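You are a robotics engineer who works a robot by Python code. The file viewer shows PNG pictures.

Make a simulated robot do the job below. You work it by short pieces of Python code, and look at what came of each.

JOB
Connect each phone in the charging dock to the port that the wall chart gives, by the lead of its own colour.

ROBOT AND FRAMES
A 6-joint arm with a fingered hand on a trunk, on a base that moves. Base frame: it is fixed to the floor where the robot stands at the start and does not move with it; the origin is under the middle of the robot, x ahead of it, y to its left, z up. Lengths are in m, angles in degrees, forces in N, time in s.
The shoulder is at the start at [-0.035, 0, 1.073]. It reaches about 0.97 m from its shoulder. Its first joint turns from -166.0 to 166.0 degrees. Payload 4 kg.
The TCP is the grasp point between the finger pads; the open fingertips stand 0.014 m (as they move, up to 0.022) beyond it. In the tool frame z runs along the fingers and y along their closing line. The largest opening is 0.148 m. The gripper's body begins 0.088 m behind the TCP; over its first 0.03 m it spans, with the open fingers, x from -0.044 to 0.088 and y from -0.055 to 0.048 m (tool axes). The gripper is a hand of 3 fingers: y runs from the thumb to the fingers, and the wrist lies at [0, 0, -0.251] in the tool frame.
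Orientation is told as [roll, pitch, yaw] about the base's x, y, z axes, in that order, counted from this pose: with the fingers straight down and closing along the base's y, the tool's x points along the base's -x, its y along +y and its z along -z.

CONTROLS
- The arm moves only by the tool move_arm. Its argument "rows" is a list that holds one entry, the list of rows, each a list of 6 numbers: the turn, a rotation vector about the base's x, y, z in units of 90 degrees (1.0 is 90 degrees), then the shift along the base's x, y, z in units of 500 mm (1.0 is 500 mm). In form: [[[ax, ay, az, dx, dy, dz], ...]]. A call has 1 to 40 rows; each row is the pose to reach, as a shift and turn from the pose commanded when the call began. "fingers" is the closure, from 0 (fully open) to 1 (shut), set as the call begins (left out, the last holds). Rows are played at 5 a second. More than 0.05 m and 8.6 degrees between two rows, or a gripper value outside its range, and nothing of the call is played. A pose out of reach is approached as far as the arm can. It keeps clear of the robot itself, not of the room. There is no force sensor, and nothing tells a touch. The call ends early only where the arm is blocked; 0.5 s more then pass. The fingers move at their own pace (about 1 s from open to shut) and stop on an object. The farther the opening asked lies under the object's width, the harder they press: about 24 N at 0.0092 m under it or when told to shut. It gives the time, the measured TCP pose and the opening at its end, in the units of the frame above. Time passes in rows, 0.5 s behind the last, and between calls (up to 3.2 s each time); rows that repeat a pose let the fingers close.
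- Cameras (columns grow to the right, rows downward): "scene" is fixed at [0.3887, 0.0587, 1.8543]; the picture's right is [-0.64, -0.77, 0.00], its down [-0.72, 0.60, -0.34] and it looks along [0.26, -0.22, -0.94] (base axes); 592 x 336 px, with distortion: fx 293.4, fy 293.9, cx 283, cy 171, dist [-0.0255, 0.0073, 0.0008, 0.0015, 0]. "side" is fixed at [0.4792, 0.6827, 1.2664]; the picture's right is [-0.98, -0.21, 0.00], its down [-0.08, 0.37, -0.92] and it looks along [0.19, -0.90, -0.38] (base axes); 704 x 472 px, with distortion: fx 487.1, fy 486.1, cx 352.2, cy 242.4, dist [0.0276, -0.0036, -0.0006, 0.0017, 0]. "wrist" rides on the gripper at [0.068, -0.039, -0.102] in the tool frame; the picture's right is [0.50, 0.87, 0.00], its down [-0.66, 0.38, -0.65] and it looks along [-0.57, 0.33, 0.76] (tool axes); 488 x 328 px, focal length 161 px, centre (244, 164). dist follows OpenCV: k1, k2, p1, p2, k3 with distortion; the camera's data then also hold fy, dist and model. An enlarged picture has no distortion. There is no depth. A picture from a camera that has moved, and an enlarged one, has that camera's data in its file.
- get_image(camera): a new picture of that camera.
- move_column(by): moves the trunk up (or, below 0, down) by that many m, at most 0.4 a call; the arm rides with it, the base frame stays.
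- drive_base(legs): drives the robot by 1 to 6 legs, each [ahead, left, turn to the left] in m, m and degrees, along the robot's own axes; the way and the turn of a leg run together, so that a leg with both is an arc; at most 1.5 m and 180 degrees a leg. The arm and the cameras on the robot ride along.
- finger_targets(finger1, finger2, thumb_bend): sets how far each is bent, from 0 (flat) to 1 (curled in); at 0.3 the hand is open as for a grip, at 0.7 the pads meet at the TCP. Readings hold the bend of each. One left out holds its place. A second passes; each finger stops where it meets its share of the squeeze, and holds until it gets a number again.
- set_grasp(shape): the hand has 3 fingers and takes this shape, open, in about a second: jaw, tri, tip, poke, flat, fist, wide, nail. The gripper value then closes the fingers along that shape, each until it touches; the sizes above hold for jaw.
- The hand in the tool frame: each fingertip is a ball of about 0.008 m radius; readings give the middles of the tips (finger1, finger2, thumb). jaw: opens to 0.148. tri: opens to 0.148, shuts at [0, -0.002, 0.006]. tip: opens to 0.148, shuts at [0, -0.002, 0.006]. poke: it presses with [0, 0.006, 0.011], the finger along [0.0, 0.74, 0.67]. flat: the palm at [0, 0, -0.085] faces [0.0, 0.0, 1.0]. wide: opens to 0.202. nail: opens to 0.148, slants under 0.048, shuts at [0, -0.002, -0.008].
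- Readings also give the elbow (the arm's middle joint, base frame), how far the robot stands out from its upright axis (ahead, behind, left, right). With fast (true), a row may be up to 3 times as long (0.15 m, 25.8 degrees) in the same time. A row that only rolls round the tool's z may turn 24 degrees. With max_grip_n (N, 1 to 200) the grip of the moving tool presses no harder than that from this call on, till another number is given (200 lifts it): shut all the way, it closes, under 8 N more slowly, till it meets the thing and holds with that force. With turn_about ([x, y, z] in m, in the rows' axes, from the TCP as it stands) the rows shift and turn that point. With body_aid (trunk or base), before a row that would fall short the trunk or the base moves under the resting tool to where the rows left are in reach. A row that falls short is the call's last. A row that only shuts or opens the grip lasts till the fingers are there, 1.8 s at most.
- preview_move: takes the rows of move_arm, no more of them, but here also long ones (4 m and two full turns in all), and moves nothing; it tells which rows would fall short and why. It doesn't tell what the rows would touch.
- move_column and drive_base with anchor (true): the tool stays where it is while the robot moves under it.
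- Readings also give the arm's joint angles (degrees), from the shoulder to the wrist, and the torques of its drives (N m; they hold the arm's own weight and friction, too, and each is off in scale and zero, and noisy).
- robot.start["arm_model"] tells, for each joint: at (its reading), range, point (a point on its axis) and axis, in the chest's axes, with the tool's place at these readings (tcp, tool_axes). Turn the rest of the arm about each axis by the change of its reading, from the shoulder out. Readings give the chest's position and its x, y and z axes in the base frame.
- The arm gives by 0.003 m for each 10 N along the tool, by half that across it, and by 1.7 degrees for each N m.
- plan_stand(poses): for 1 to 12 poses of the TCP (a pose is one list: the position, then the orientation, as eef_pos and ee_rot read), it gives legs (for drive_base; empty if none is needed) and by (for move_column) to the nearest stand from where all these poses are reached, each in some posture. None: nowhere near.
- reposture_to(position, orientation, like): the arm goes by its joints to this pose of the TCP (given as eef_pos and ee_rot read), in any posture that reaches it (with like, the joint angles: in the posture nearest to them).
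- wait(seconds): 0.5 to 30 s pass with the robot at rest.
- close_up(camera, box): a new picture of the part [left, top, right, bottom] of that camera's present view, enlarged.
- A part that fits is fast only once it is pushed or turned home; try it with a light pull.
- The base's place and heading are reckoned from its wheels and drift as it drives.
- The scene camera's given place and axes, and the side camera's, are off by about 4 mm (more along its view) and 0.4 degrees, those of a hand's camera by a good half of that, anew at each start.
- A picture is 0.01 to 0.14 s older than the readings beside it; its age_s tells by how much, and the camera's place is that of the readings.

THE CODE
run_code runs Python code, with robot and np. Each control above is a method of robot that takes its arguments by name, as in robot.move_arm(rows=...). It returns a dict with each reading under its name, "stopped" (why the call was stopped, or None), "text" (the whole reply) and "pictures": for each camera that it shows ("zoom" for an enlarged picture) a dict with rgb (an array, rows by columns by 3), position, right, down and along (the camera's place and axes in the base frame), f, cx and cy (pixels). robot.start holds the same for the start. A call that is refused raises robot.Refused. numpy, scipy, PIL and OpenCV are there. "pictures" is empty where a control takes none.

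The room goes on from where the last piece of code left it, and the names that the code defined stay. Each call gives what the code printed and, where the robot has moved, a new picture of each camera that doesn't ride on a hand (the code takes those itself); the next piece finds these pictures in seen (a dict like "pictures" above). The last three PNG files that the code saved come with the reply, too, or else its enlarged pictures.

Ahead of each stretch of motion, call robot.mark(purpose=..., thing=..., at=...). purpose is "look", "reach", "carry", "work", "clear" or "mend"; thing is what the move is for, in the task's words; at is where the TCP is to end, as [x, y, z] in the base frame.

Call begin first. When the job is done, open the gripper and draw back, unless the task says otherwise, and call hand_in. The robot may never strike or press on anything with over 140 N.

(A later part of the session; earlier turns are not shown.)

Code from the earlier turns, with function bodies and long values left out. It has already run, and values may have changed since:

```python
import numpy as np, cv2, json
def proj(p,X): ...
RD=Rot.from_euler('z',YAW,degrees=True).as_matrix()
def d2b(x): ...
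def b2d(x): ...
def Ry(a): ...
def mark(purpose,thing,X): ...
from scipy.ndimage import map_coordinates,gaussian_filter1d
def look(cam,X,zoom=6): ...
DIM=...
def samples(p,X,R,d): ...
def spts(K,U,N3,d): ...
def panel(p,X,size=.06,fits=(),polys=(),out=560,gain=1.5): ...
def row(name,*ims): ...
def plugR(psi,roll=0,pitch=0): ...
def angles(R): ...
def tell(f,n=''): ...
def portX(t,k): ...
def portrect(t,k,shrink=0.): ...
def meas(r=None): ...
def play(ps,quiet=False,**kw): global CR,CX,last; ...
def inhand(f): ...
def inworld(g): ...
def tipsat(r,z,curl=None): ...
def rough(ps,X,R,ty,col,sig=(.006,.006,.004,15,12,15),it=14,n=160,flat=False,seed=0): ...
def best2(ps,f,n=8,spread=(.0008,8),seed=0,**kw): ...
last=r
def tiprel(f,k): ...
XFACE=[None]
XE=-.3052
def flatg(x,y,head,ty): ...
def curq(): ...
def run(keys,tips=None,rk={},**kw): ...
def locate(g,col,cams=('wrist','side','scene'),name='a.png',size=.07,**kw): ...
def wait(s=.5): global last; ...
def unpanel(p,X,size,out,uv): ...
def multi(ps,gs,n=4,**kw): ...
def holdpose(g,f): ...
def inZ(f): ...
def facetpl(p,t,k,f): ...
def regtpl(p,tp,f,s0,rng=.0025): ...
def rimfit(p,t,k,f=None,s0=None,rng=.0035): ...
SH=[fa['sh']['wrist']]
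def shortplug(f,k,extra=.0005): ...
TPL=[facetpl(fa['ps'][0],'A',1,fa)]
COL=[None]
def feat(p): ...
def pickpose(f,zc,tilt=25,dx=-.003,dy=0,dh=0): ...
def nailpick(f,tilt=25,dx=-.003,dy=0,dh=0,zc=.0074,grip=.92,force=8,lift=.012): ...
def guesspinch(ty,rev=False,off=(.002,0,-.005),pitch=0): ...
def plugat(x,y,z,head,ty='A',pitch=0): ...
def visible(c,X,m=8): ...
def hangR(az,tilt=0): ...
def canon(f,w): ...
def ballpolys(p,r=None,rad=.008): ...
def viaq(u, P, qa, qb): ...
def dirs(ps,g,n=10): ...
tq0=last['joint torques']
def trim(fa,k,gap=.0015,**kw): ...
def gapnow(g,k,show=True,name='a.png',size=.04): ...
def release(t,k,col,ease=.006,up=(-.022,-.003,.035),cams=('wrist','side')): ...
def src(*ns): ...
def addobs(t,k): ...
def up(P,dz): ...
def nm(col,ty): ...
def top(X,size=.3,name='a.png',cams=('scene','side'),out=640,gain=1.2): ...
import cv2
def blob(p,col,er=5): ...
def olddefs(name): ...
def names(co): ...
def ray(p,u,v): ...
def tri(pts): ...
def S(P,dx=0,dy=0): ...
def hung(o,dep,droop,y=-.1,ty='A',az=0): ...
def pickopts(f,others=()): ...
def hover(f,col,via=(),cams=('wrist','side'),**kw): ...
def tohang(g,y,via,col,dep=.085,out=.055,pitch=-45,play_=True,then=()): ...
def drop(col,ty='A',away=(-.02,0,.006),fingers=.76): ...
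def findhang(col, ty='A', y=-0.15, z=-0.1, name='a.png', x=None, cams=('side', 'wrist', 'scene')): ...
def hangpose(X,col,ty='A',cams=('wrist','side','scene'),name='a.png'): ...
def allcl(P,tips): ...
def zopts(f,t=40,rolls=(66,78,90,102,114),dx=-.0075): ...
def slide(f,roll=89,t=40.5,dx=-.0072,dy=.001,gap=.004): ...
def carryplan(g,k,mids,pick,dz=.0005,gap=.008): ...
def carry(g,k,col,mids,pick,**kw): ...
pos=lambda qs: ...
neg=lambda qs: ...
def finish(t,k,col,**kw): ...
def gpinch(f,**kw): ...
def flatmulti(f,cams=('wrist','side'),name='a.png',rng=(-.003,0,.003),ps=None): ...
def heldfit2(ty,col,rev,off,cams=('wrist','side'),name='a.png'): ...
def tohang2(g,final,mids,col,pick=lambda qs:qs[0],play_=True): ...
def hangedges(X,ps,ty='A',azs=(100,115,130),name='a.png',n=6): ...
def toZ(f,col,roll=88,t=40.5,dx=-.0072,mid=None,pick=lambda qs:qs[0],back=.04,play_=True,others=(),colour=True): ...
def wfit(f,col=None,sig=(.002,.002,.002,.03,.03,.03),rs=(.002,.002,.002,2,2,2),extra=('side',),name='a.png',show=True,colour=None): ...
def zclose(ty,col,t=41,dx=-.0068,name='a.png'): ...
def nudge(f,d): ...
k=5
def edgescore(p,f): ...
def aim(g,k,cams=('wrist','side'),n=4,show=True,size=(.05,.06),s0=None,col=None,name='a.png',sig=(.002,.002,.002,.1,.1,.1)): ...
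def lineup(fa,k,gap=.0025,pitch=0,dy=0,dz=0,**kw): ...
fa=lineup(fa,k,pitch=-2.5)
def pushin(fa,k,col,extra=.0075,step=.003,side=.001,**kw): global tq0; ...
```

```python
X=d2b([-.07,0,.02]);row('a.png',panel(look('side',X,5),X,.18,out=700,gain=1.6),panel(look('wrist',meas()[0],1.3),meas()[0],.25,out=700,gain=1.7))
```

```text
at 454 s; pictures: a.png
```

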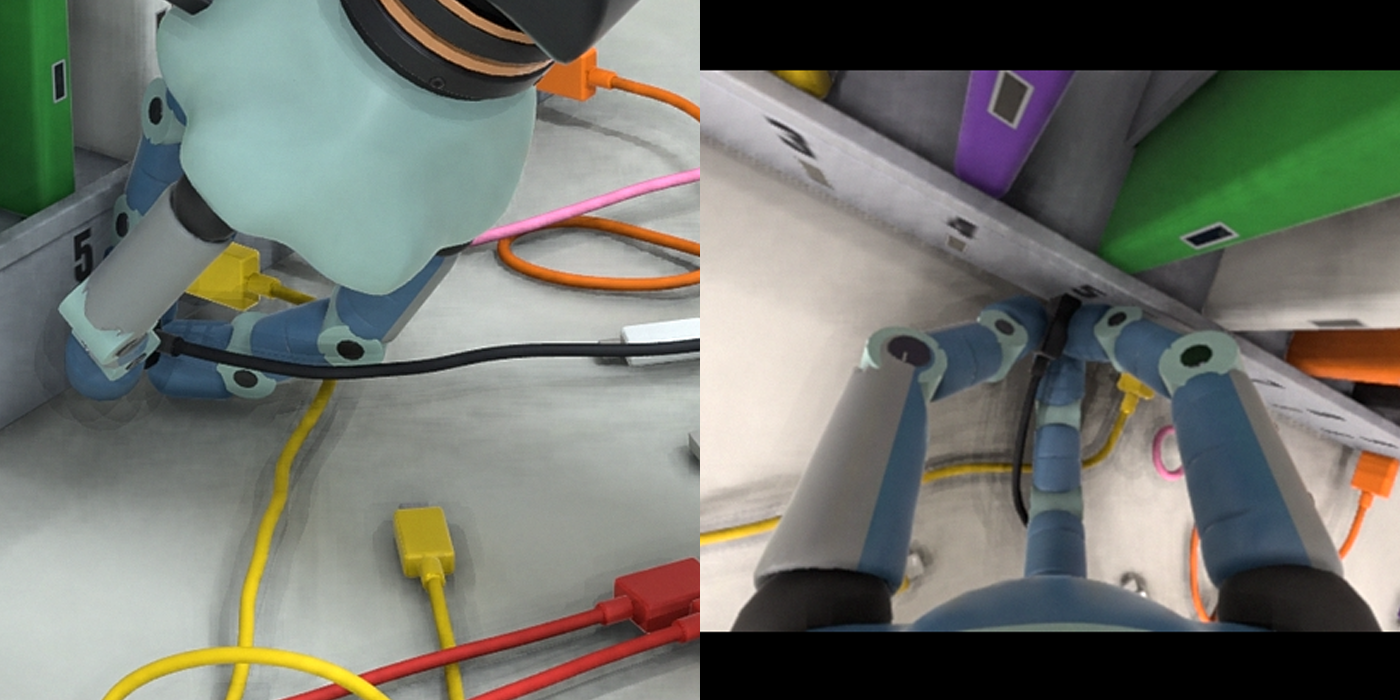

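```python
fs=finish('A',5,'black')
```

```text
dock:1.2 f1L1@0 | dock:1.7 f1L2@0 | ph5:11.4 f1L1@0 | ph5:11.9 f1L2@0 | plA6:15.9 f1L1@0 | plA6:14.9 f1L2@0 | coA6:8.2 f2L1@1 | coA6:8.9 f2L2@1
  shift [2.2 0.5 0.7] ncc 0.96/6510
seat A 5 depth 9.6 of 9.0 [5.2 2.5] [ 11.5   7.6 102.9] inl 0.31/123 [[0.0, -0.1, 0.2]] rough [9.5 5.9 1.5]
at 457 s; pictures: scene, side, c.png, a.png, b.png
```

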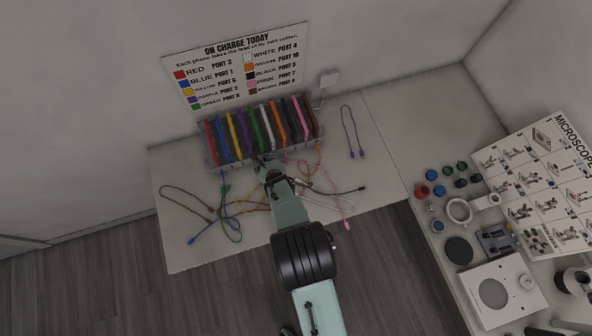

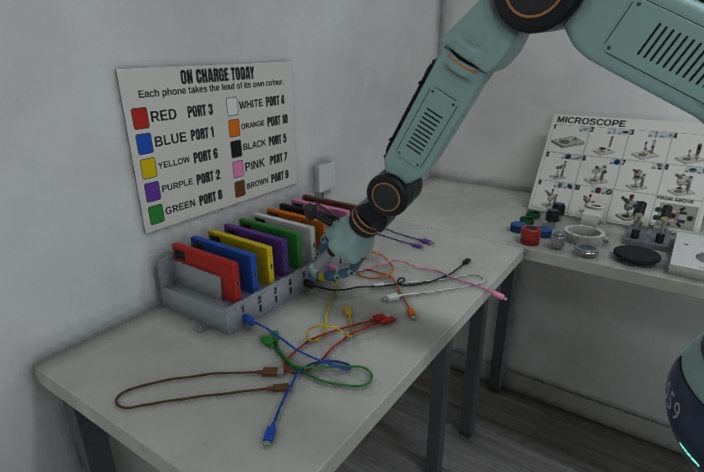

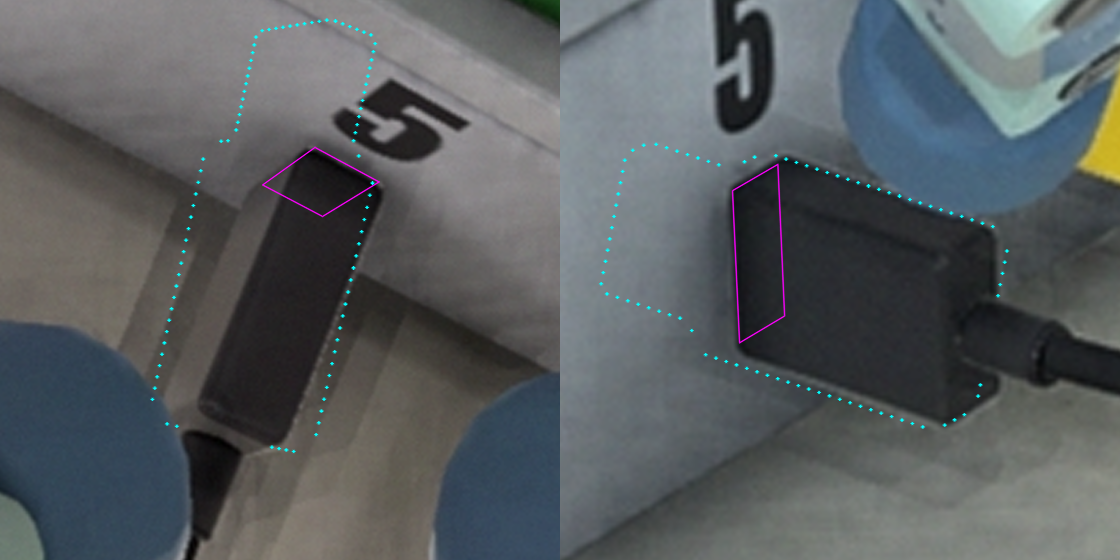

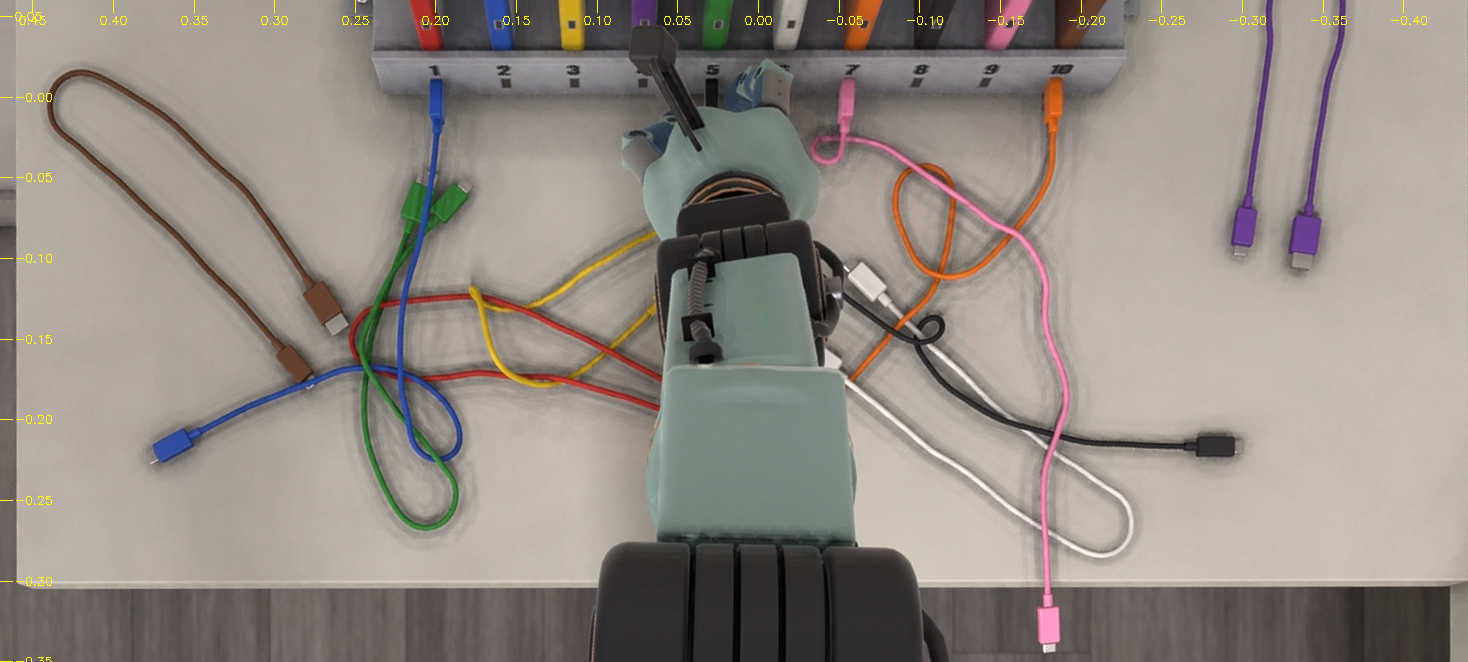

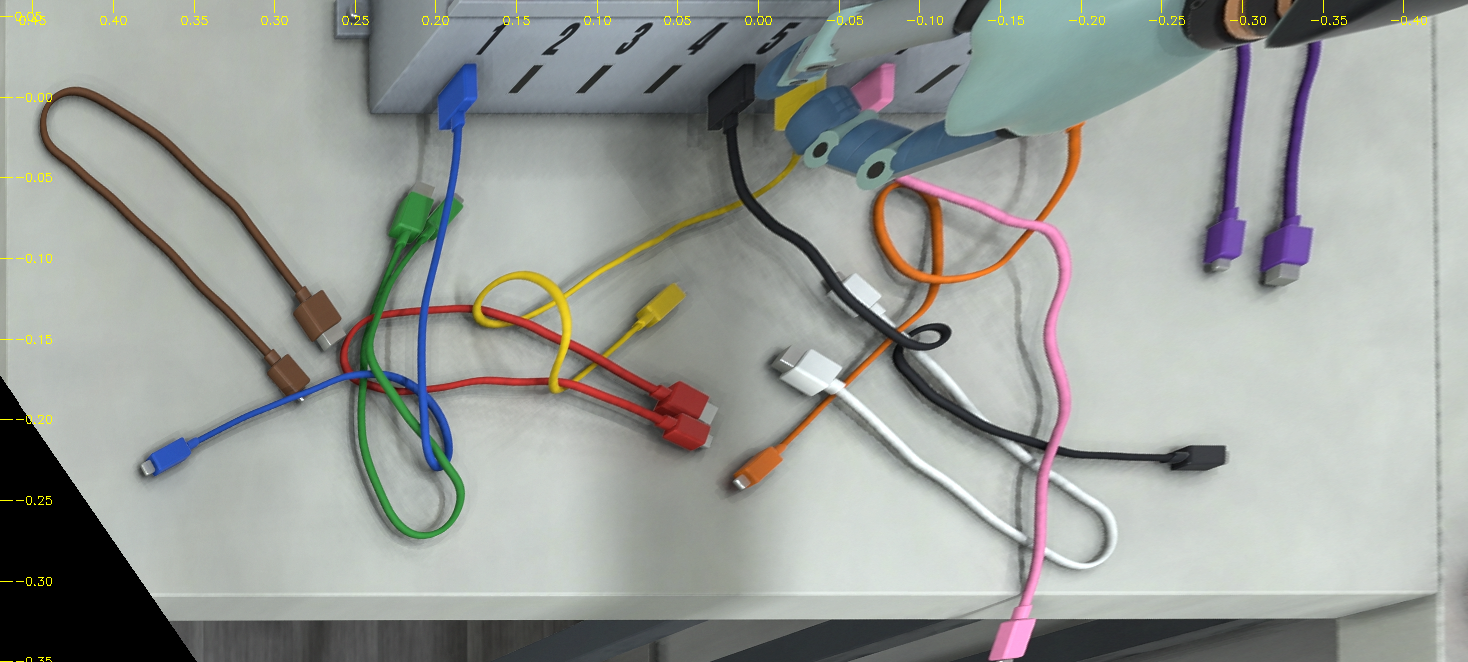

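```python
def seat(t,k,col,cams=('wrist','side'),name='a.png',s=None,tpl=None):
    d=DIM[t];P=portX(t,k);g=dict(X=P-RD[:,0]*(d[0]/2),R=plugR(0,90),ty=t,d=d);ps=[look(c,g['X'],6 if c!='wrist' else 4.6) for c in cams]
    if cams[0]=='wrist':
        s=np.zeros(3) if s is None else s
        if tpl is not None: s,sc_,nn=regtpl(ps[0],tpl,shortplug(g,k),s,.004);print('  shift',(s@RD*1e3).round(1),'ncc %.2f/%d'%(sc_,nn))
        ps[0]=dict(ps[0],position=ps[0]['position']+s);SH[0]=s
    gs=[dict(g,X=g['X']-RD[:,0]*a) for a in (0,.001,.002,.0035)];COL[0]=None
    if col not in ('black','white','brown'): COL[0]=col;gs.append(rough(ps,g['X'],g['R'],t,col,(.0015,.0015,.001,5,4,3)))
    XFACE[0]=b2d(P)[0]+.0017
    try: f=multi(ps,gs,n=2,spread=(.0004,1.5),off=.0004,sig=(.001,.0007,.0007,.04,.05,.05))
    finally: XFACE[0]=None;COL[0]=col
    print('seat',t,k,'depth %.1f of %.1f'%(tiprel(f,k)[0]*1e3,d[3]*1e3),(tiprel(f,k)[1:]*1e3).round(1),angles(f['R']).round(1),'inl %.2f/%d'%(f['inl'],f['n']),(f['O'][1:]@RD*1e3).round(1).tolist())
    if name: row(name,*[panel(p,g['X']+RD[:,0]*.004,.045,[dict(f,X=f['X']+f['O'][i])],[portrect(t,k)],out=480,gain=1.9) for i,p in enumerate(ps)])
    return f
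seat('A',5,'black',s=SH[0],name='b.png')
COL[0]=None;f=flatmulti(flatg(-.165,-.042,55,'A'),cams=('side',),rng=(-.006,-.003,0,.003,.006));pickopts(f);print(curq().round())
```

```text
seat A 5 depth 9.8 of 9.0 [0.1 0.3] [-0.3  0.7 87.6] inl 0.75/107 [[-0.1, -0.1, -0.1]]
 pos mm [-167.4  -48.     4. ] head,pitch,roll [53.3 -3.5  0.8] sd [0.41 0.99 0.59 0.63 0.82 1.39] inl 0.78/93
[]
20 0 [[38, 53, 92, 47, 31, -49], [38, 53, 92, -133, -31, 131]] []
20 180 [[25, 59, 74, -17, 54, -164]] []
[ 24.  50.  96.  -8. -11.  98.]
at 457 s; pictures: b.png, a.png
```

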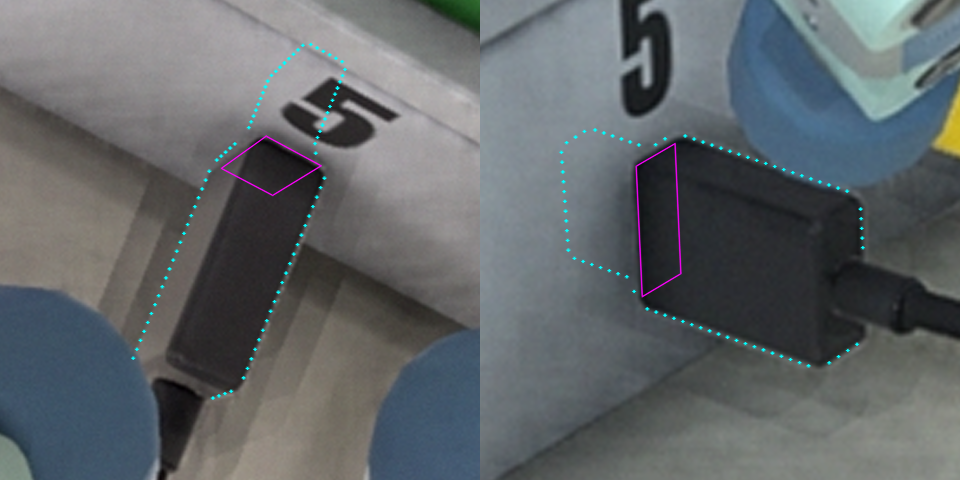

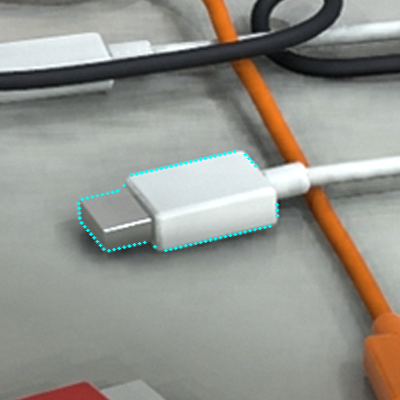

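```python
def hover(f,col,via=(),cams=('wrist','side'),pick=None,**kw):
    hv=pickpose(f,.024,**kw);mark('reach',nm(col,f['ty']),pickpose(f,.0074,**kw)[0])
    run(list(via)+[up(hv,.022),hv],tips=tipsat(.025,0),fingers=.81,max_grip_n=200,skipfirst=1)
    if col in ('black','white','brown'): COL[0]=None;return flatmulti(f,cams)
    return locate(f,col,cams=cams)
KN=dict(tilt=22,dx=-.0025)
f=hover(f,'white',**KN)
```

```text
rows 15 keys [[-8, -11, 98], [-133, -34, 131], [-131, -33, 128]] later []
table:14.7 f3L1@13 | table:3.8 nail3@13 | dock:30.0 nail1@0 | ph6:28.8 f1L1@0 | ph6:29.3 f1L2@0 | coA6:26.5 f2L1@0 | coA6:17.0 nail2@1 | plA5:29.7 nail3@0 | coA5:17.9 nail3@1
t 460.7  D [-160.9  -39.3   20.8] read-cmd [2.4 1.5 0.3] bend [0.68, 0.68, 0.56] tips [[18.2, 12.0, -8.0], [-19.7, 10.4, -8.4], [-0.6, -22.4, -7.7]] F [-3.9 -0.8  5.1]
 pos mm [-165.5  -46.4    3.9] head,pitch,roll [52.9 -3.9 -0.4] sd [0.14 0.34 0.55 0.71 0.75 0.74] inl 0.61/160
[[-0.2, -0.0, -0.2]]
at 461 s; pictures: scene, side, a.png
```

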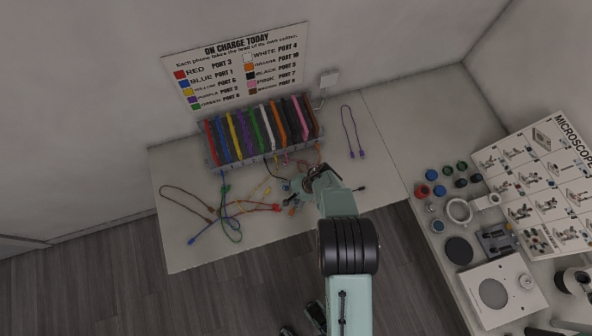

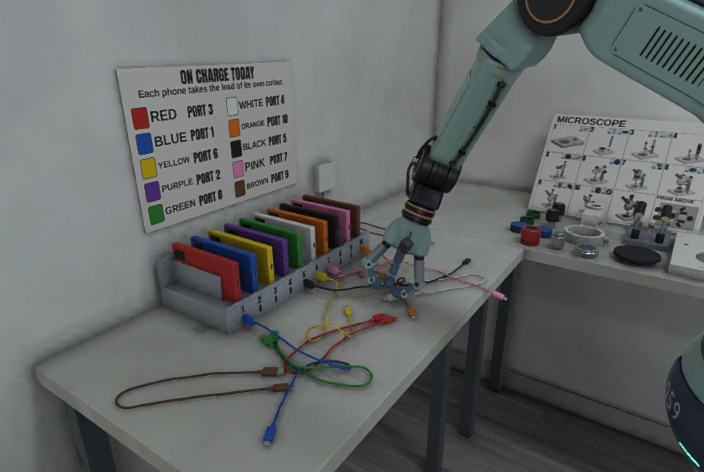

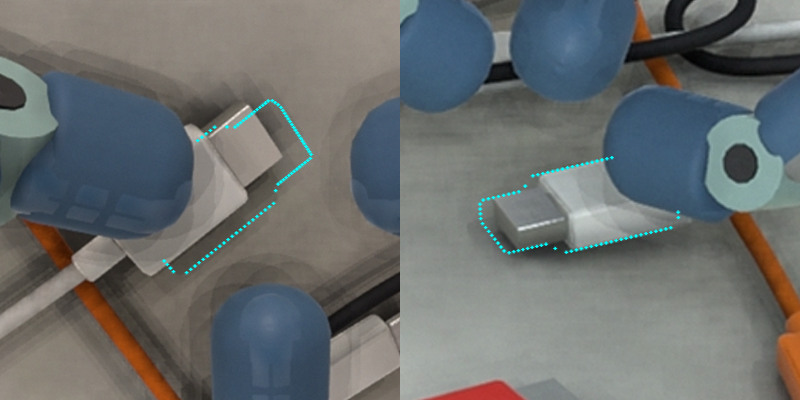

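```python
def scan2d(p,f,rg=.007,cap=14):
    K,U,N3,N2=samples(p,f['X'],f['R'],f['d']);q=proj(p,f['X']+spts(K,U,N3,f['d'])@f['R'].T);lab=cv2.GaussianBlur(feat(p).astype(np.float32),(0,0),.8)
    z=(f['X']-p['position'])@p['along'];px=p['f']/z;a=np.arange(-rg*px,rg*px+.1,max(1,px*.0002));Sh=np.stack(np.meshgrid(a,a),-1).reshape(-1,2)
    v=[np.stack([map_coordinates(lab[...,c],[(q+N2*s)[None,:,1]+Sh[:,1,None],(q+N2*s)[None,:,0]+Sh[:,0,None]],order=1,mode='nearest') for c in range(3)],-1) for s in (-1.5,1.5)]
    sc=np.sqrt(np.clip(np.linalg.norm(v[0]-v[1],axis=2),0,cap)).mean(1);b=Sh[sc.argmax()]/px
    return dict(f,X=f['X']+p['right']*b[0]+p['down']*b[1]),sc.max(),np.median(sc)
def flatw(f,name='a.png'):
    # the plug on the table as the wrist camera sees it (in the hand's own reckoning)
    p=look('wrist',f['X'],4);c,s1,s2=scan2d(p,f);o=p['position'];u=c['X']-o;c['X']=o+u*(f['X'][2]-o[2])/u[2]
    h=best2([p],c,n=4,spread=(.0003,2),sig=(.001,.001,.0003,.03,.03,.1),rngs=(.0008,.0005,.0004));tell(h);print('score %.2f (%.2f) moved'%(s1,s2),((h['X']-f['X'])@RD*1e3).round(1));row(name,panel(p,h['X'],.07,[h],out=480,gain=1.6));return h
f0=flatg(-.1674,-.048,53.3,'A');f0['R']=plugR(53.3,0,-3.5);f=flatw(f0)
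```

```text
pos mm [-170.7  -47.9    3.4] head,pitch,roll [53.  -3.7 -0.2] sd [0.06 0.14 0.25 1.48 1.2  0.64] inl 0.89/84
score 3.34 (1.06) moved [-3.3  0.1 -0.5]
at 461 s; pictures: a.png
```

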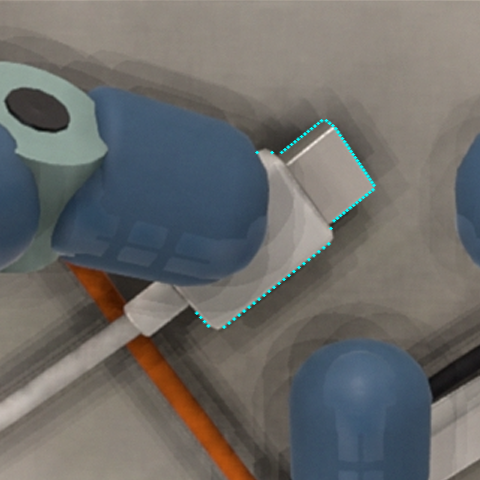

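```python
def heldlook(name='a.png'):
    X=meas()[0];row(name,panel(look('wrist',X,4),X,.07,out=420,gain=1.6),panel(look('side',X,6),X,.07,out=420,gain=1.5))
nailpick(f,**KN);heldlook()
```

```text
table:5.0 f3L1@3 | table:-0.8 nail3@3
t 462.9  D [-164.1  -39.1    4.2] read-cmd [1.7 1.6 2.5] bend [0.75, 0.71, 0.59] tips [[7.9, 4.4, -12.4], [-12.1, 10.0, -8.1], [-0.5, -16.3, -8.1]] F [-4.1 -1.4  5.7]
t 464.2  D [-164.1  -39.1   16.2] read-cmd [ 2.1  2.6 -0.2] bend [0.73, 0.71, 0.59] tips [[9.4, 6.2, -9.1], [-11.6, 9.4, -7.3], [-0.2, -16.3, -7.3]] F [-3.1 -0.6  5.1]
chord 0.0281
at 464 s; pictures: scene, side, a.png
```

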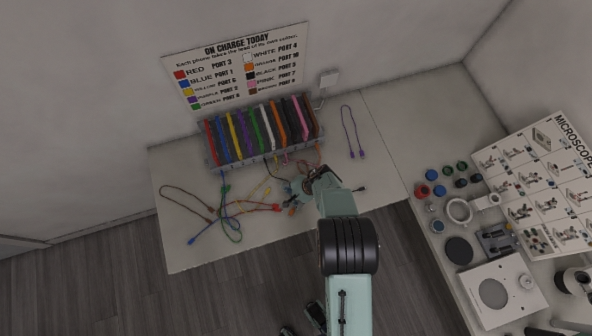

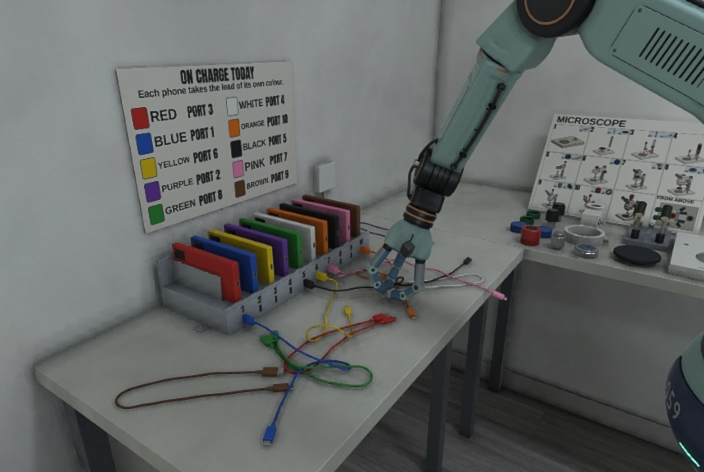

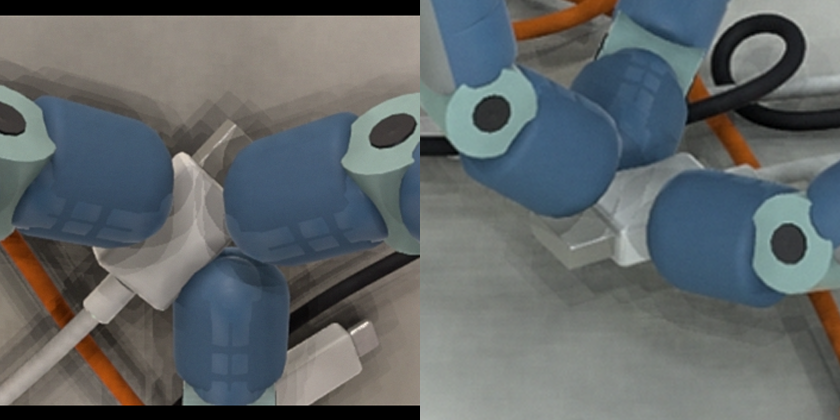

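```python
g=inhand(guesspinch('A',False,(.001,0,-.007)));fin=plugat(XE-.05,-.125,-.14,150,'A',-65);print(S(holdpose(g,fin)))
mids=[(.15,[-.225,-.04,.04]),(.45,[-.33,-.07,.03]),(.8,[-.37,-.105,-.06])]
tohang2(g,fin,mids,'white',neg);top(d2b([-.25,-.15,0]),.3)
```

```text
[[37, 78, 127, 8, -71, -103]]
Traceback (most recent call last):
  File "code347", line 3, in <module>
    tohang2(g,fin,mids,'white',neg);top(d2b([-.25,-.15,0]),.3)
    ~~~~~~~^^^^^^^^^^^^^^^^^^^^^^^^
  File "code327", line 2, in tohang2
    Pf=holdpose(g,final);qa=curq();qb=pick(sols(Pf));ks=[viaq(u,P,qa,qb) for u,P in mids]+[Pf]
                                      ~~~~^^^^^^^^^^
  File "code311", line 8, in <lambda>
    pos=lambda qs:[q for q in qs if q[3]>0][0];neg=lambda qs:[q for q in qs if q[3]<0][0]
                                                             ~~~~~~~~~~~~~~~~~~~~~~~~~^^^
IndexError: list index out of range
at 464 s; pictures: none, as the robot has not moved
```

```python
fin=plugat(XE-.05,-.125,-.14,150,'A',-55);print(S(holdpose(g,fin)))
mids=[(.12,[-.225,-.04,.045]),(.42,[-.335,-.07,.04]),(.8,[-.375,-.105,-.06])]
tohang2(g,fin,mids,'white',play_=False)
```

```text
[[39, 72, 126, 5, -56, -103]]
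rows 24 keys [[-130, -32, 127], [-113, -35, 99], [-73, -42, 30], [-22, -51, -57], [5, -56, -103]] later []
(102, 123) [  39.   43.   95. -128.  -56. -103.] [ 57.  72. 138.   5. -32. 124.] wrist [-0.48  -0.052  0.065]
table:17.2 f3L1@0 | table:11.7 nail3@0
[[[5, 9, 0], [-9, 5, 0]], [[4, 9, 1], [-9, 4, -1]], [[4, 9, 2], [-9, 4, -2]], [[3, 9, 2], [-9, 4, -3]], [[3, 9, 1], [-9, 3, -4]], [[2, 10, 0], [-8, 2, -5]], [[1, 10, -1], [-8, 1, -6]], [[0, 9, -3], [-8, -2, -6]], [[-1, 8, -5], [-8, -4, -5]], [[-3, 7, -7], [-7, -6, -4]], [[-4, 5, -8], [-6, -8, -2]], [[-5, 3, -8], [-5, -9, 0]]]
at 464 s; pictures: none, as the robot has not moved
```

```python
tohang2(g,fin,mids,'white');top(d2b([-.25,-.15,-.03]),.3)
```

```text
rows 24 keys [[-130, -32, 127], [-113, -35, 99], [-73, -42, 30], [-22, -51, -57], [5, -56, -103]] later []
(102, 123) [  39.   43.   95. -128.  -56. -103.] [ 57.  72. 138.   5. -32. 124.] wrist [-0.48  -0.052  0.065]
table:24.7 f3L1@0 | table:19.8 nail3@0
t 469.6  D [-360.8 -120.9 -145. ] read-cmd [1.2 0.4 0.1] bend [0.73, 0.71, 0.59] tips [[11.2, 6.1, -8.4], [-11.1, 8.8, -7.3], [-0.2, -16.3, -7.3]] F [  8.7  -4.1 -11.4]
at 470 s; pictures: scene, side, a.png
```

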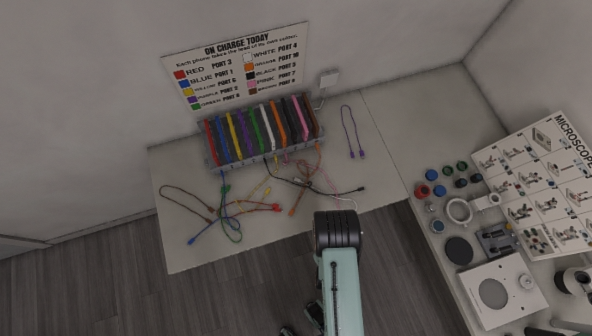

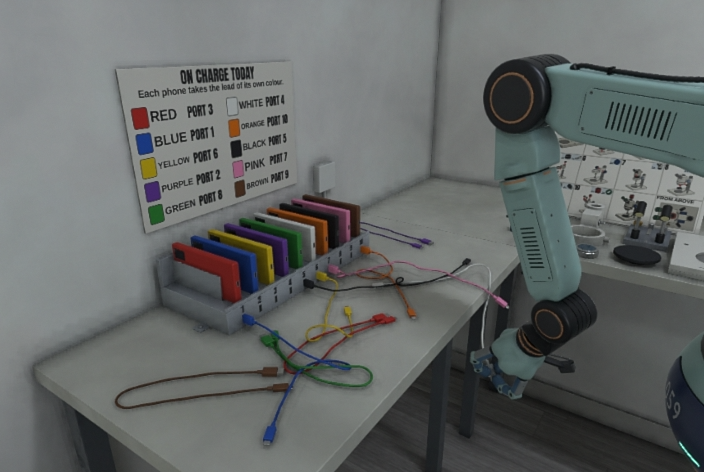

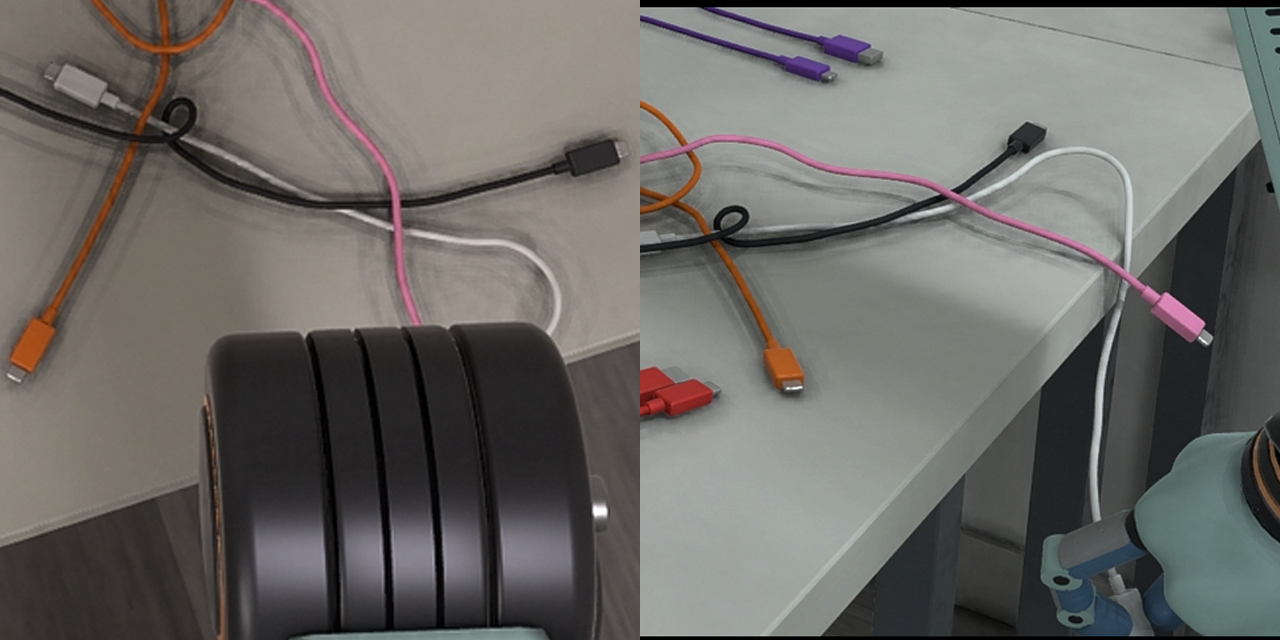

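```python
X=d2b([-.148,-.107,.005]);row('a.png',panel(look('side',X,6),X,.07,out=640,gain=1.5),panel(look('scene',X,6),X,.07,out=640,gain=1.5))
for n,s_ in olddefs('canti'): print(s_[:1500])
```

```text
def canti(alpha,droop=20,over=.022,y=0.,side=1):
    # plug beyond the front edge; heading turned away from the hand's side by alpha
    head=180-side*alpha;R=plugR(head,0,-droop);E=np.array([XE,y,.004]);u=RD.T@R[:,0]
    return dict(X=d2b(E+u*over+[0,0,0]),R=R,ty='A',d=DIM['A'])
at 470 s; pictures: a.png
```

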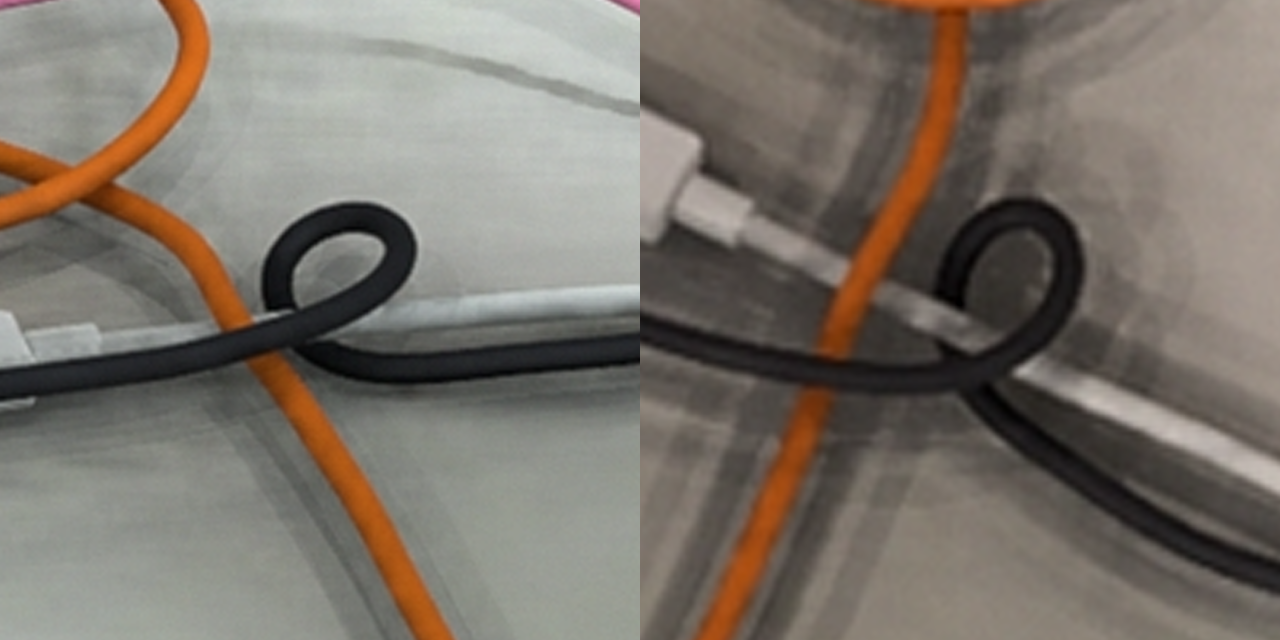

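```python
drop('white',away=(-.022,.004,.004))
X=d2b([-.335,-.145,-.16]);row('a.png',*[panel(look(c,X,2.2 if c=='wrist' else 5),X,.16,out=500,gain=1.8) for c in ('side','wrist','scene')])
```

```text
at 473 s; pictures: scene, side, a.png
```

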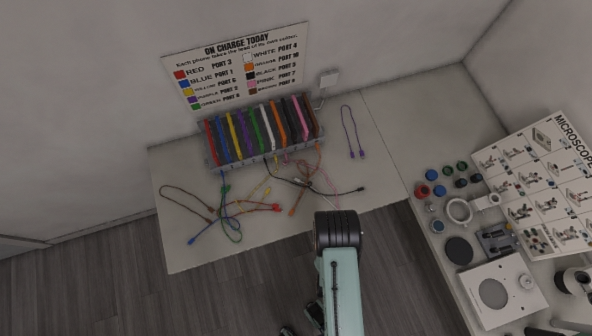

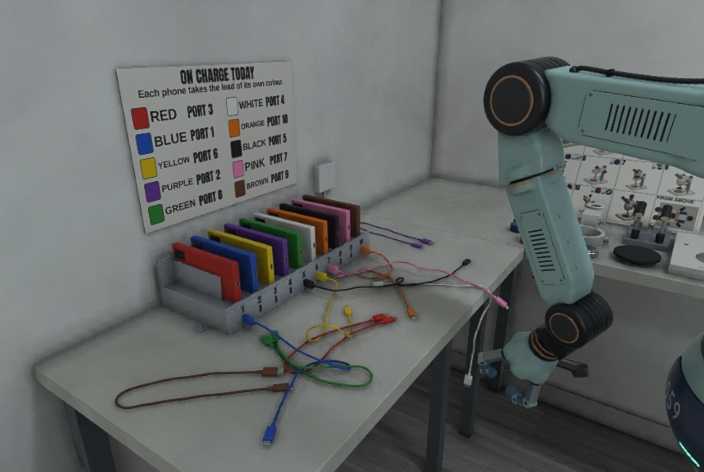

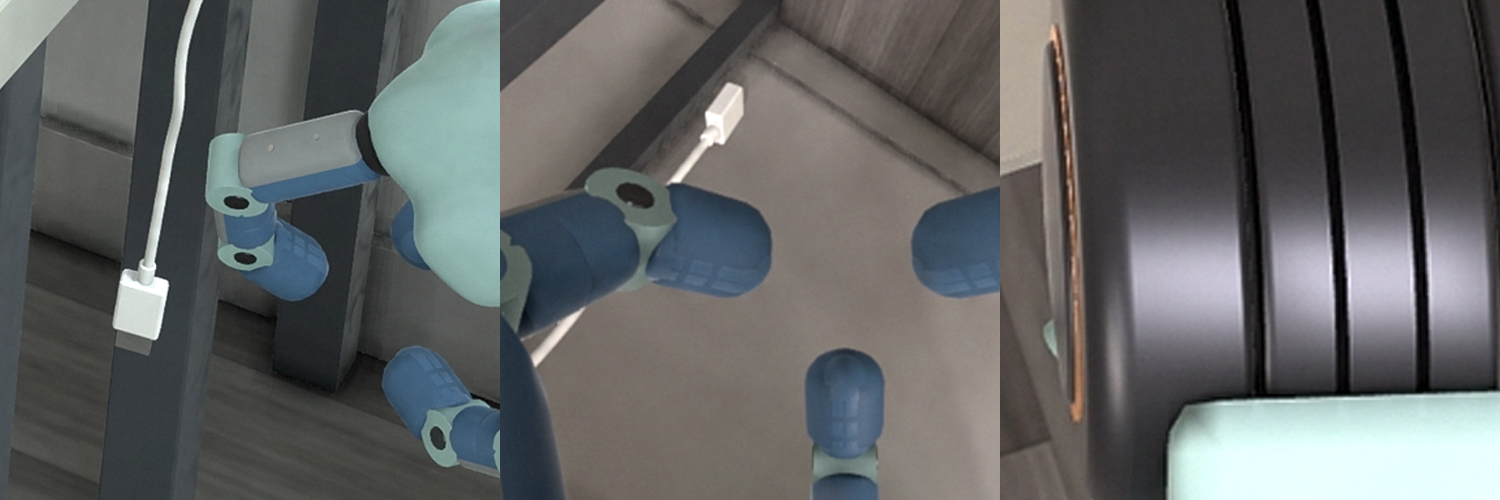

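```python
pS,pW=look('side',X,5),look('wrist',X,2.2);Xh=tri([(pS,unpanel(pS,X,.16,500,(141,305))),(pW,unpanel(pW,X,.16,500,(225,113)))]);print(b2d(Xh))
COL[0]=None;pS,pW=look('side',Xh,6),look('wrist',Xh,5)
gs=[]
for az in (170,190,210):
    for b in (0,12): g_=dict(X=Xh,R=RD@Ry(-b)@RD.T@hangR(az),ty='A',d=DIM['A']);gs.append(g_)
f=multi([pW,pS],gs,n=4,spread=(.001,7),off=.002);tell(f);print((f['O'][1:]@RD*1e3).round(1).tolist(),(RD.T@f['R']).T[:2].round(2).tolist());row('a.png',*[panel(p,f['X'],.06,[dict(f,X=f['X']+o)],out=450,gain=1.5) for p,o in zip((pW,pS),f['O'])]);zopts(f,rolls=(78,90,102));print(curq().round())
```

```text
[-0.2846 -0.1955 -0.2365]
 pos mm [-284.9 -195.8 -236.9] head,pitch,roll [132.2 -86.1  15.2] sd [0.96 0.94 1.03 2.36 1.03 0.79] inl 0.25/185
[[0.5, 0.1, 0.1]] [[-0.05, 0.05, -1.0], [-0.89, -0.45, 0.02]]
0 78 (95.0, 'wrist', 'table') [[64, 91, 91, 122, 55, 93], [64, 91, 91, -58, -55, -87]] wrist [-0.47 -0.24 -0.06]
0 90 (92.6, 'wrist', 'table') [[66, 92, 83, 103, 54, 99], [66, 92, 83, -77, -54, -81]] wrist [-0.46 -0.28 -0.06]
0 102 (73.3, 'wrist', 'tab2') [[68, 94, 74, 86, 56, 107], [68, 94, 74, -94, -56, -73]] wrist [-0.44 -0.32 -0.06]
[  39.   73.  130.    4.  -59. -103.]
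at 474 s; pictures: a.png
```

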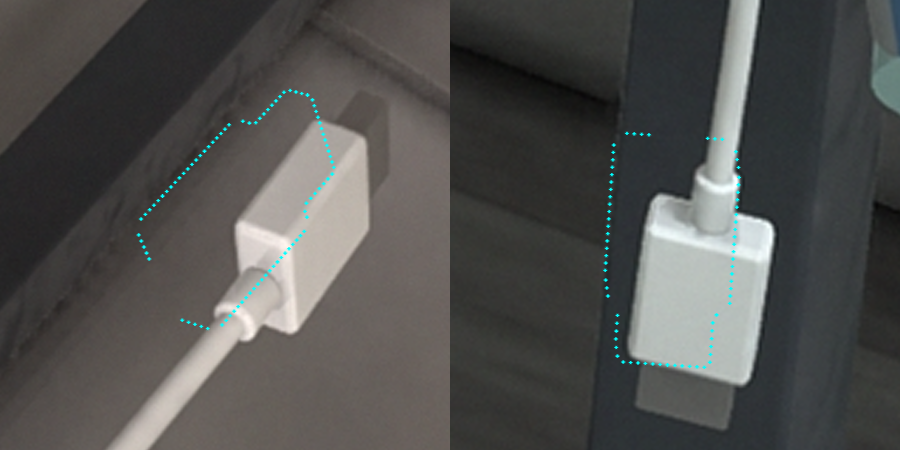

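```python
def wblob(p,X,r=.03):
    I=cv2.GaussianBlur(p['rgb'].astype(np.float32).mean(2),(0,0),1);q=proj(p,X)[0];R_=r*p['f']/((X-p['position'])@p['along']);yy,xx=np.mgrid[:I.shape[0],:I.shape[1]];w=(xx-q[0])**2+(yy-q[1])**2<R_**2
    th=(np.median(I[w])+np.percentile(I[w],98))/2;dt=cv2.distanceTransform(((I>th)&w).astype(np.uint8),cv2.DIST_L2,5);ys,xs=np.where(dt>dt.max()*.7);return np.array([xs.mean(),ys.mean()])
for i in range(2):
    pS,pW=look('side',Xh,6),look('wrist',Xh,4);Xh=tri([(p,wblob(p,Xh)) for p in (pS,pW)]);print(b2d(Xh))
    if i==0: wait(1.5)
row('a.png',*[panel(p,Xh,.06,out=450,gain=1.5) for p in (pW,pS)])
```

```text
[-0.2927 -0.1855 -0.2372]
t 475.8  D [-382.8 -116.9 -141. ] read-cmd [ 0.6  1.6 -0.1] bend [0.65, 0.65, 0.53] tips [[22.2, 12.6, -8.9], [-21.4, 12.6, -8.5], [0.2, -26.1, -8.5]] F [  9.4  -4.6 -12.9]
[-0.2942 -0.1841 -0.2378]
at 476 s; pictures: scene, side, a.png
```

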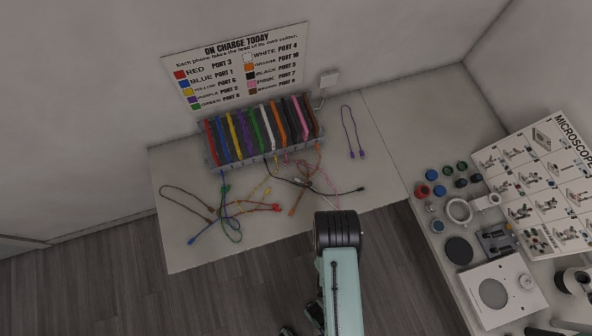

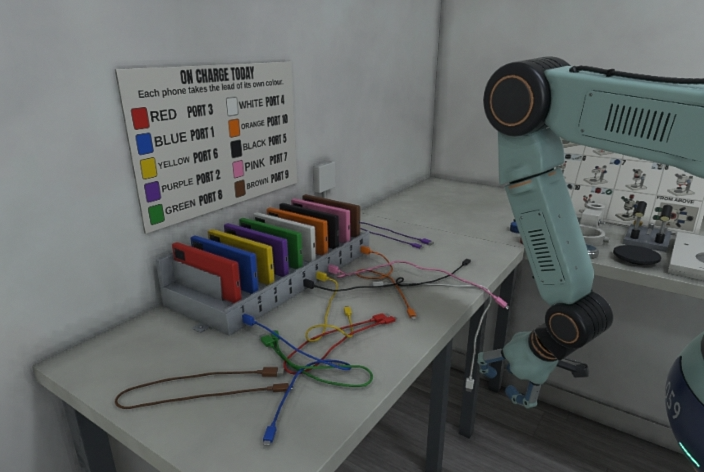

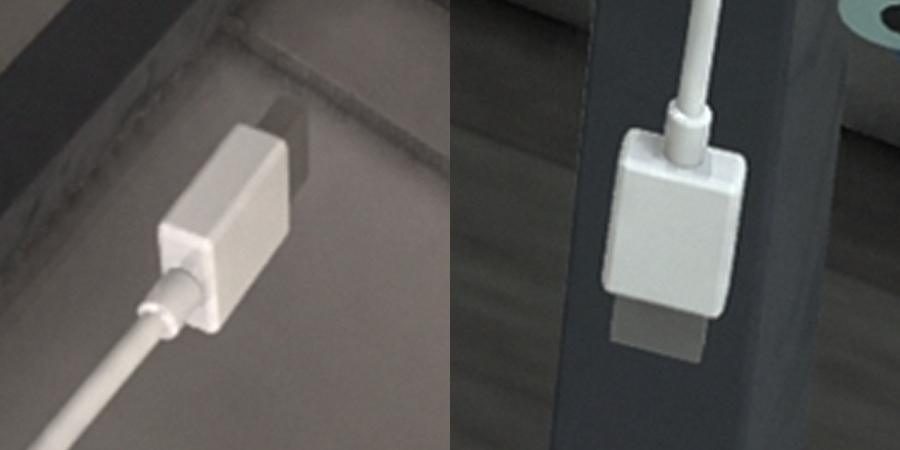

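```python
pS,pW=look('side',Xh,6),look('wrist',Xh,5);Xh=tri([(p,wblob(p,Xh)) for p in (pS,pW)])
gs=[dict(X=Xh,R=RD@Ry(-b)@RD.T@hangR(az),ty='A',d=DIM['A']) for az in (170,185,200) for b in (0,6)]
f=multi([pW,pS],gs,n=4,spread=(.001,7),off=.002);tell(f);print((f['O'][1:]@RD*1e3).round(1).tolist(),(RD.T@f['R']).T[:2].round(2).tolist());row('b.png',*[panel(p,f['X'],.06,[dict(f,X=f['X']+o)],out=350,gain=1.5) for p,o in zip((pW,pS),f['O'])]);zopts(f,rolls=(84,90))
assert f['inl']>.55
COL[0]=None
def wfit(f,col=None,sig=(.002,.002,.002,.03,.03,.03),rs=(.002,.002,.002,2,2,2),extra=('side',),name='a.png',show=True,colour=None):
    col=col or COL[0];pw=look('wrist',f['X'],4.3);c0=COL[0]
    if colour is None: colour=col not in ('black','white','brown',None)
    gs=[f,scan2d(pw,f,.006)[0]]+([rough([pw],f['X'],f['R'],f['ty'],col,rs)] if colour else []);COL[0]=col if colour else None
    try: h=multi([pw],gs,n=5,spread=(.0008,2),sig=sig)
    finally: COL[0]=c0
    tell(h);print('  moved',((h['X']-f['X'])@f['R']*1e3).round(1));inZ(h)
    if show: row(name,*[panel(p,h['X'],.07,[h],out=480,gain=2.2 if col in ('black','brown','purple') else 1.5) for p in [pw]+[look(c_,h['X'],6) for c_ in extra if visible(c_,h['X'])]])
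    h['ps']=[pw];return h
f=toZ(f,'white',roll=88,pick=neg,mid=[(.5,[-.375,-.155,-.18])],colour=False)
```

```text
pos mm [-294.2 -183.7 -237.4] head,pitch,roll [ -44.   -86.5 -146.8] sd [0.78 0.83 0.44 0.57 0.26 0.28] inl 0.82/169
[[-0.0, 0.6, 0.5]] [[0.04, -0.04, -1.0], [-0.97, -0.22, -0.03]]
0 84 (112.0, 'palm', 'table') [[59, 93, 97, 141, 66, 81], [59, 93, 97, -39, -66, -99]] wrist [-0.5  -0.18 -0.07]
0 90 (112.8, 'palm', 'table') [[62, 93, 95, 133, 63, 81], [62, 93, 95, -47, -63, -99]] wrist [-0.5  -0.21 -0.07]
rows 7 keys [[4, -59, -103], [-21, -63, -103], [-47, -66, -103]] later []
[  41.   73.  103.  -47.  -66. -103.] [  65.   90.  129.    1.  -60. -103.] plug (np.float64(0.0161), 'nail2', 6) (np.float64(0.0728), 'nail2', 2) []

t 478.9  D [-332.9 -175.4 -202.1] read-cmd [ 1.   0.6 -0.3] bend [0.7, 0.69, 0.59] tips [[7.0, 4.1, 5.5], [-8.2, 4.2, 6.0], [-0.1, -27.9, 6.3]] F [12.8 -0.1 -9.9]
 pos mm [-294.9 -183.7 -237.2] head,pitch,roll [ -25.4  -85.  -128.3] sd [0.37 0.97 0.13 0.39 0.25 1.52] inl 0.87/105
  moved [-0.2  0.6  0.1]
balls f1,f2,th in plug [[-29.4, 33.2, 18.7], [-40.2, 22.6, 18.4], [-34.2, 29.2, -13.5]] wrist dir [-0.68  0.74  0.03]
at 479 s; pictures: scene, side, b.png, a.png
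```

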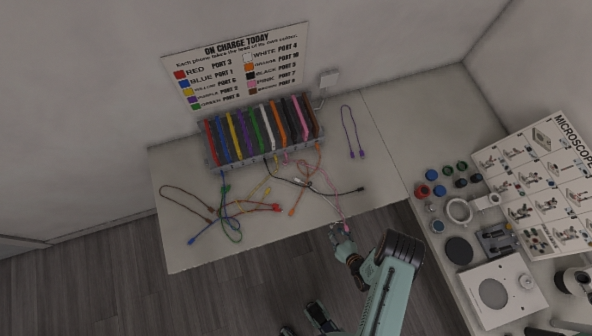

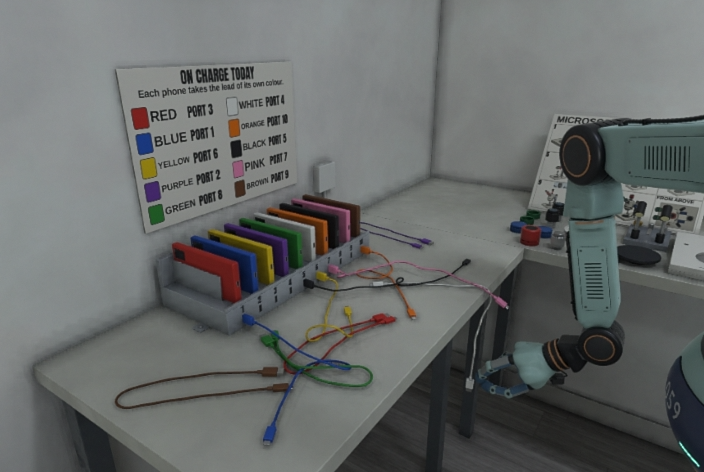

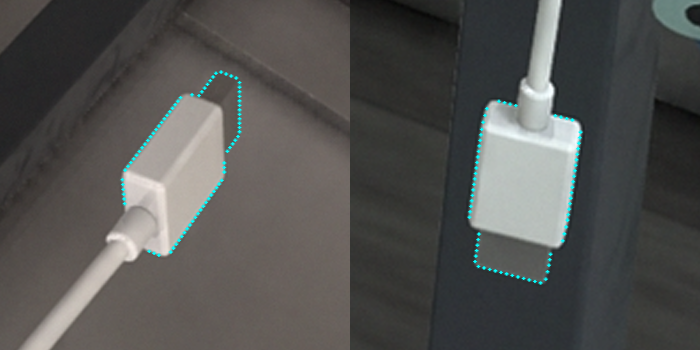

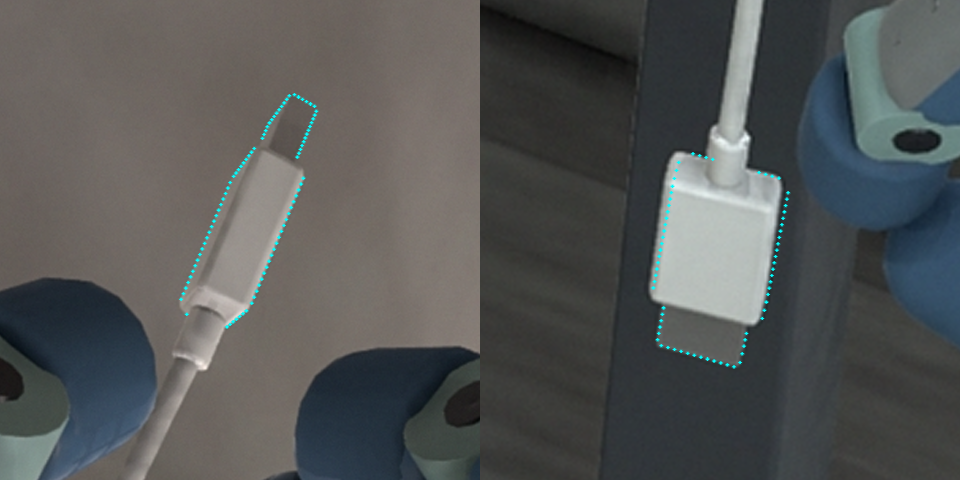

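```python
f=slide(f,t=40,dx=-.0068,dy=.0015)
```

```text
(np.float64(0.0037), 'f3L2', 3)

 pos mm [-295.  -183.7 -238.2] head,pitch,roll [ -25.7  -85.7 -128.8] sd [0.15 0.53 0.11 0.53 0.25 0.99] inl 0.68/100
  moved [1.  0.2 0.1]
balls f1,f2,th in plug [[-2.7, 6.0, 16.3], [-14.1, -4.0, 16.2], [-8.1, 1.8, -15.8]] wrist dir [-0.64  0.77  0.03]
at 480 s; pictures: scene, side, a.png
```

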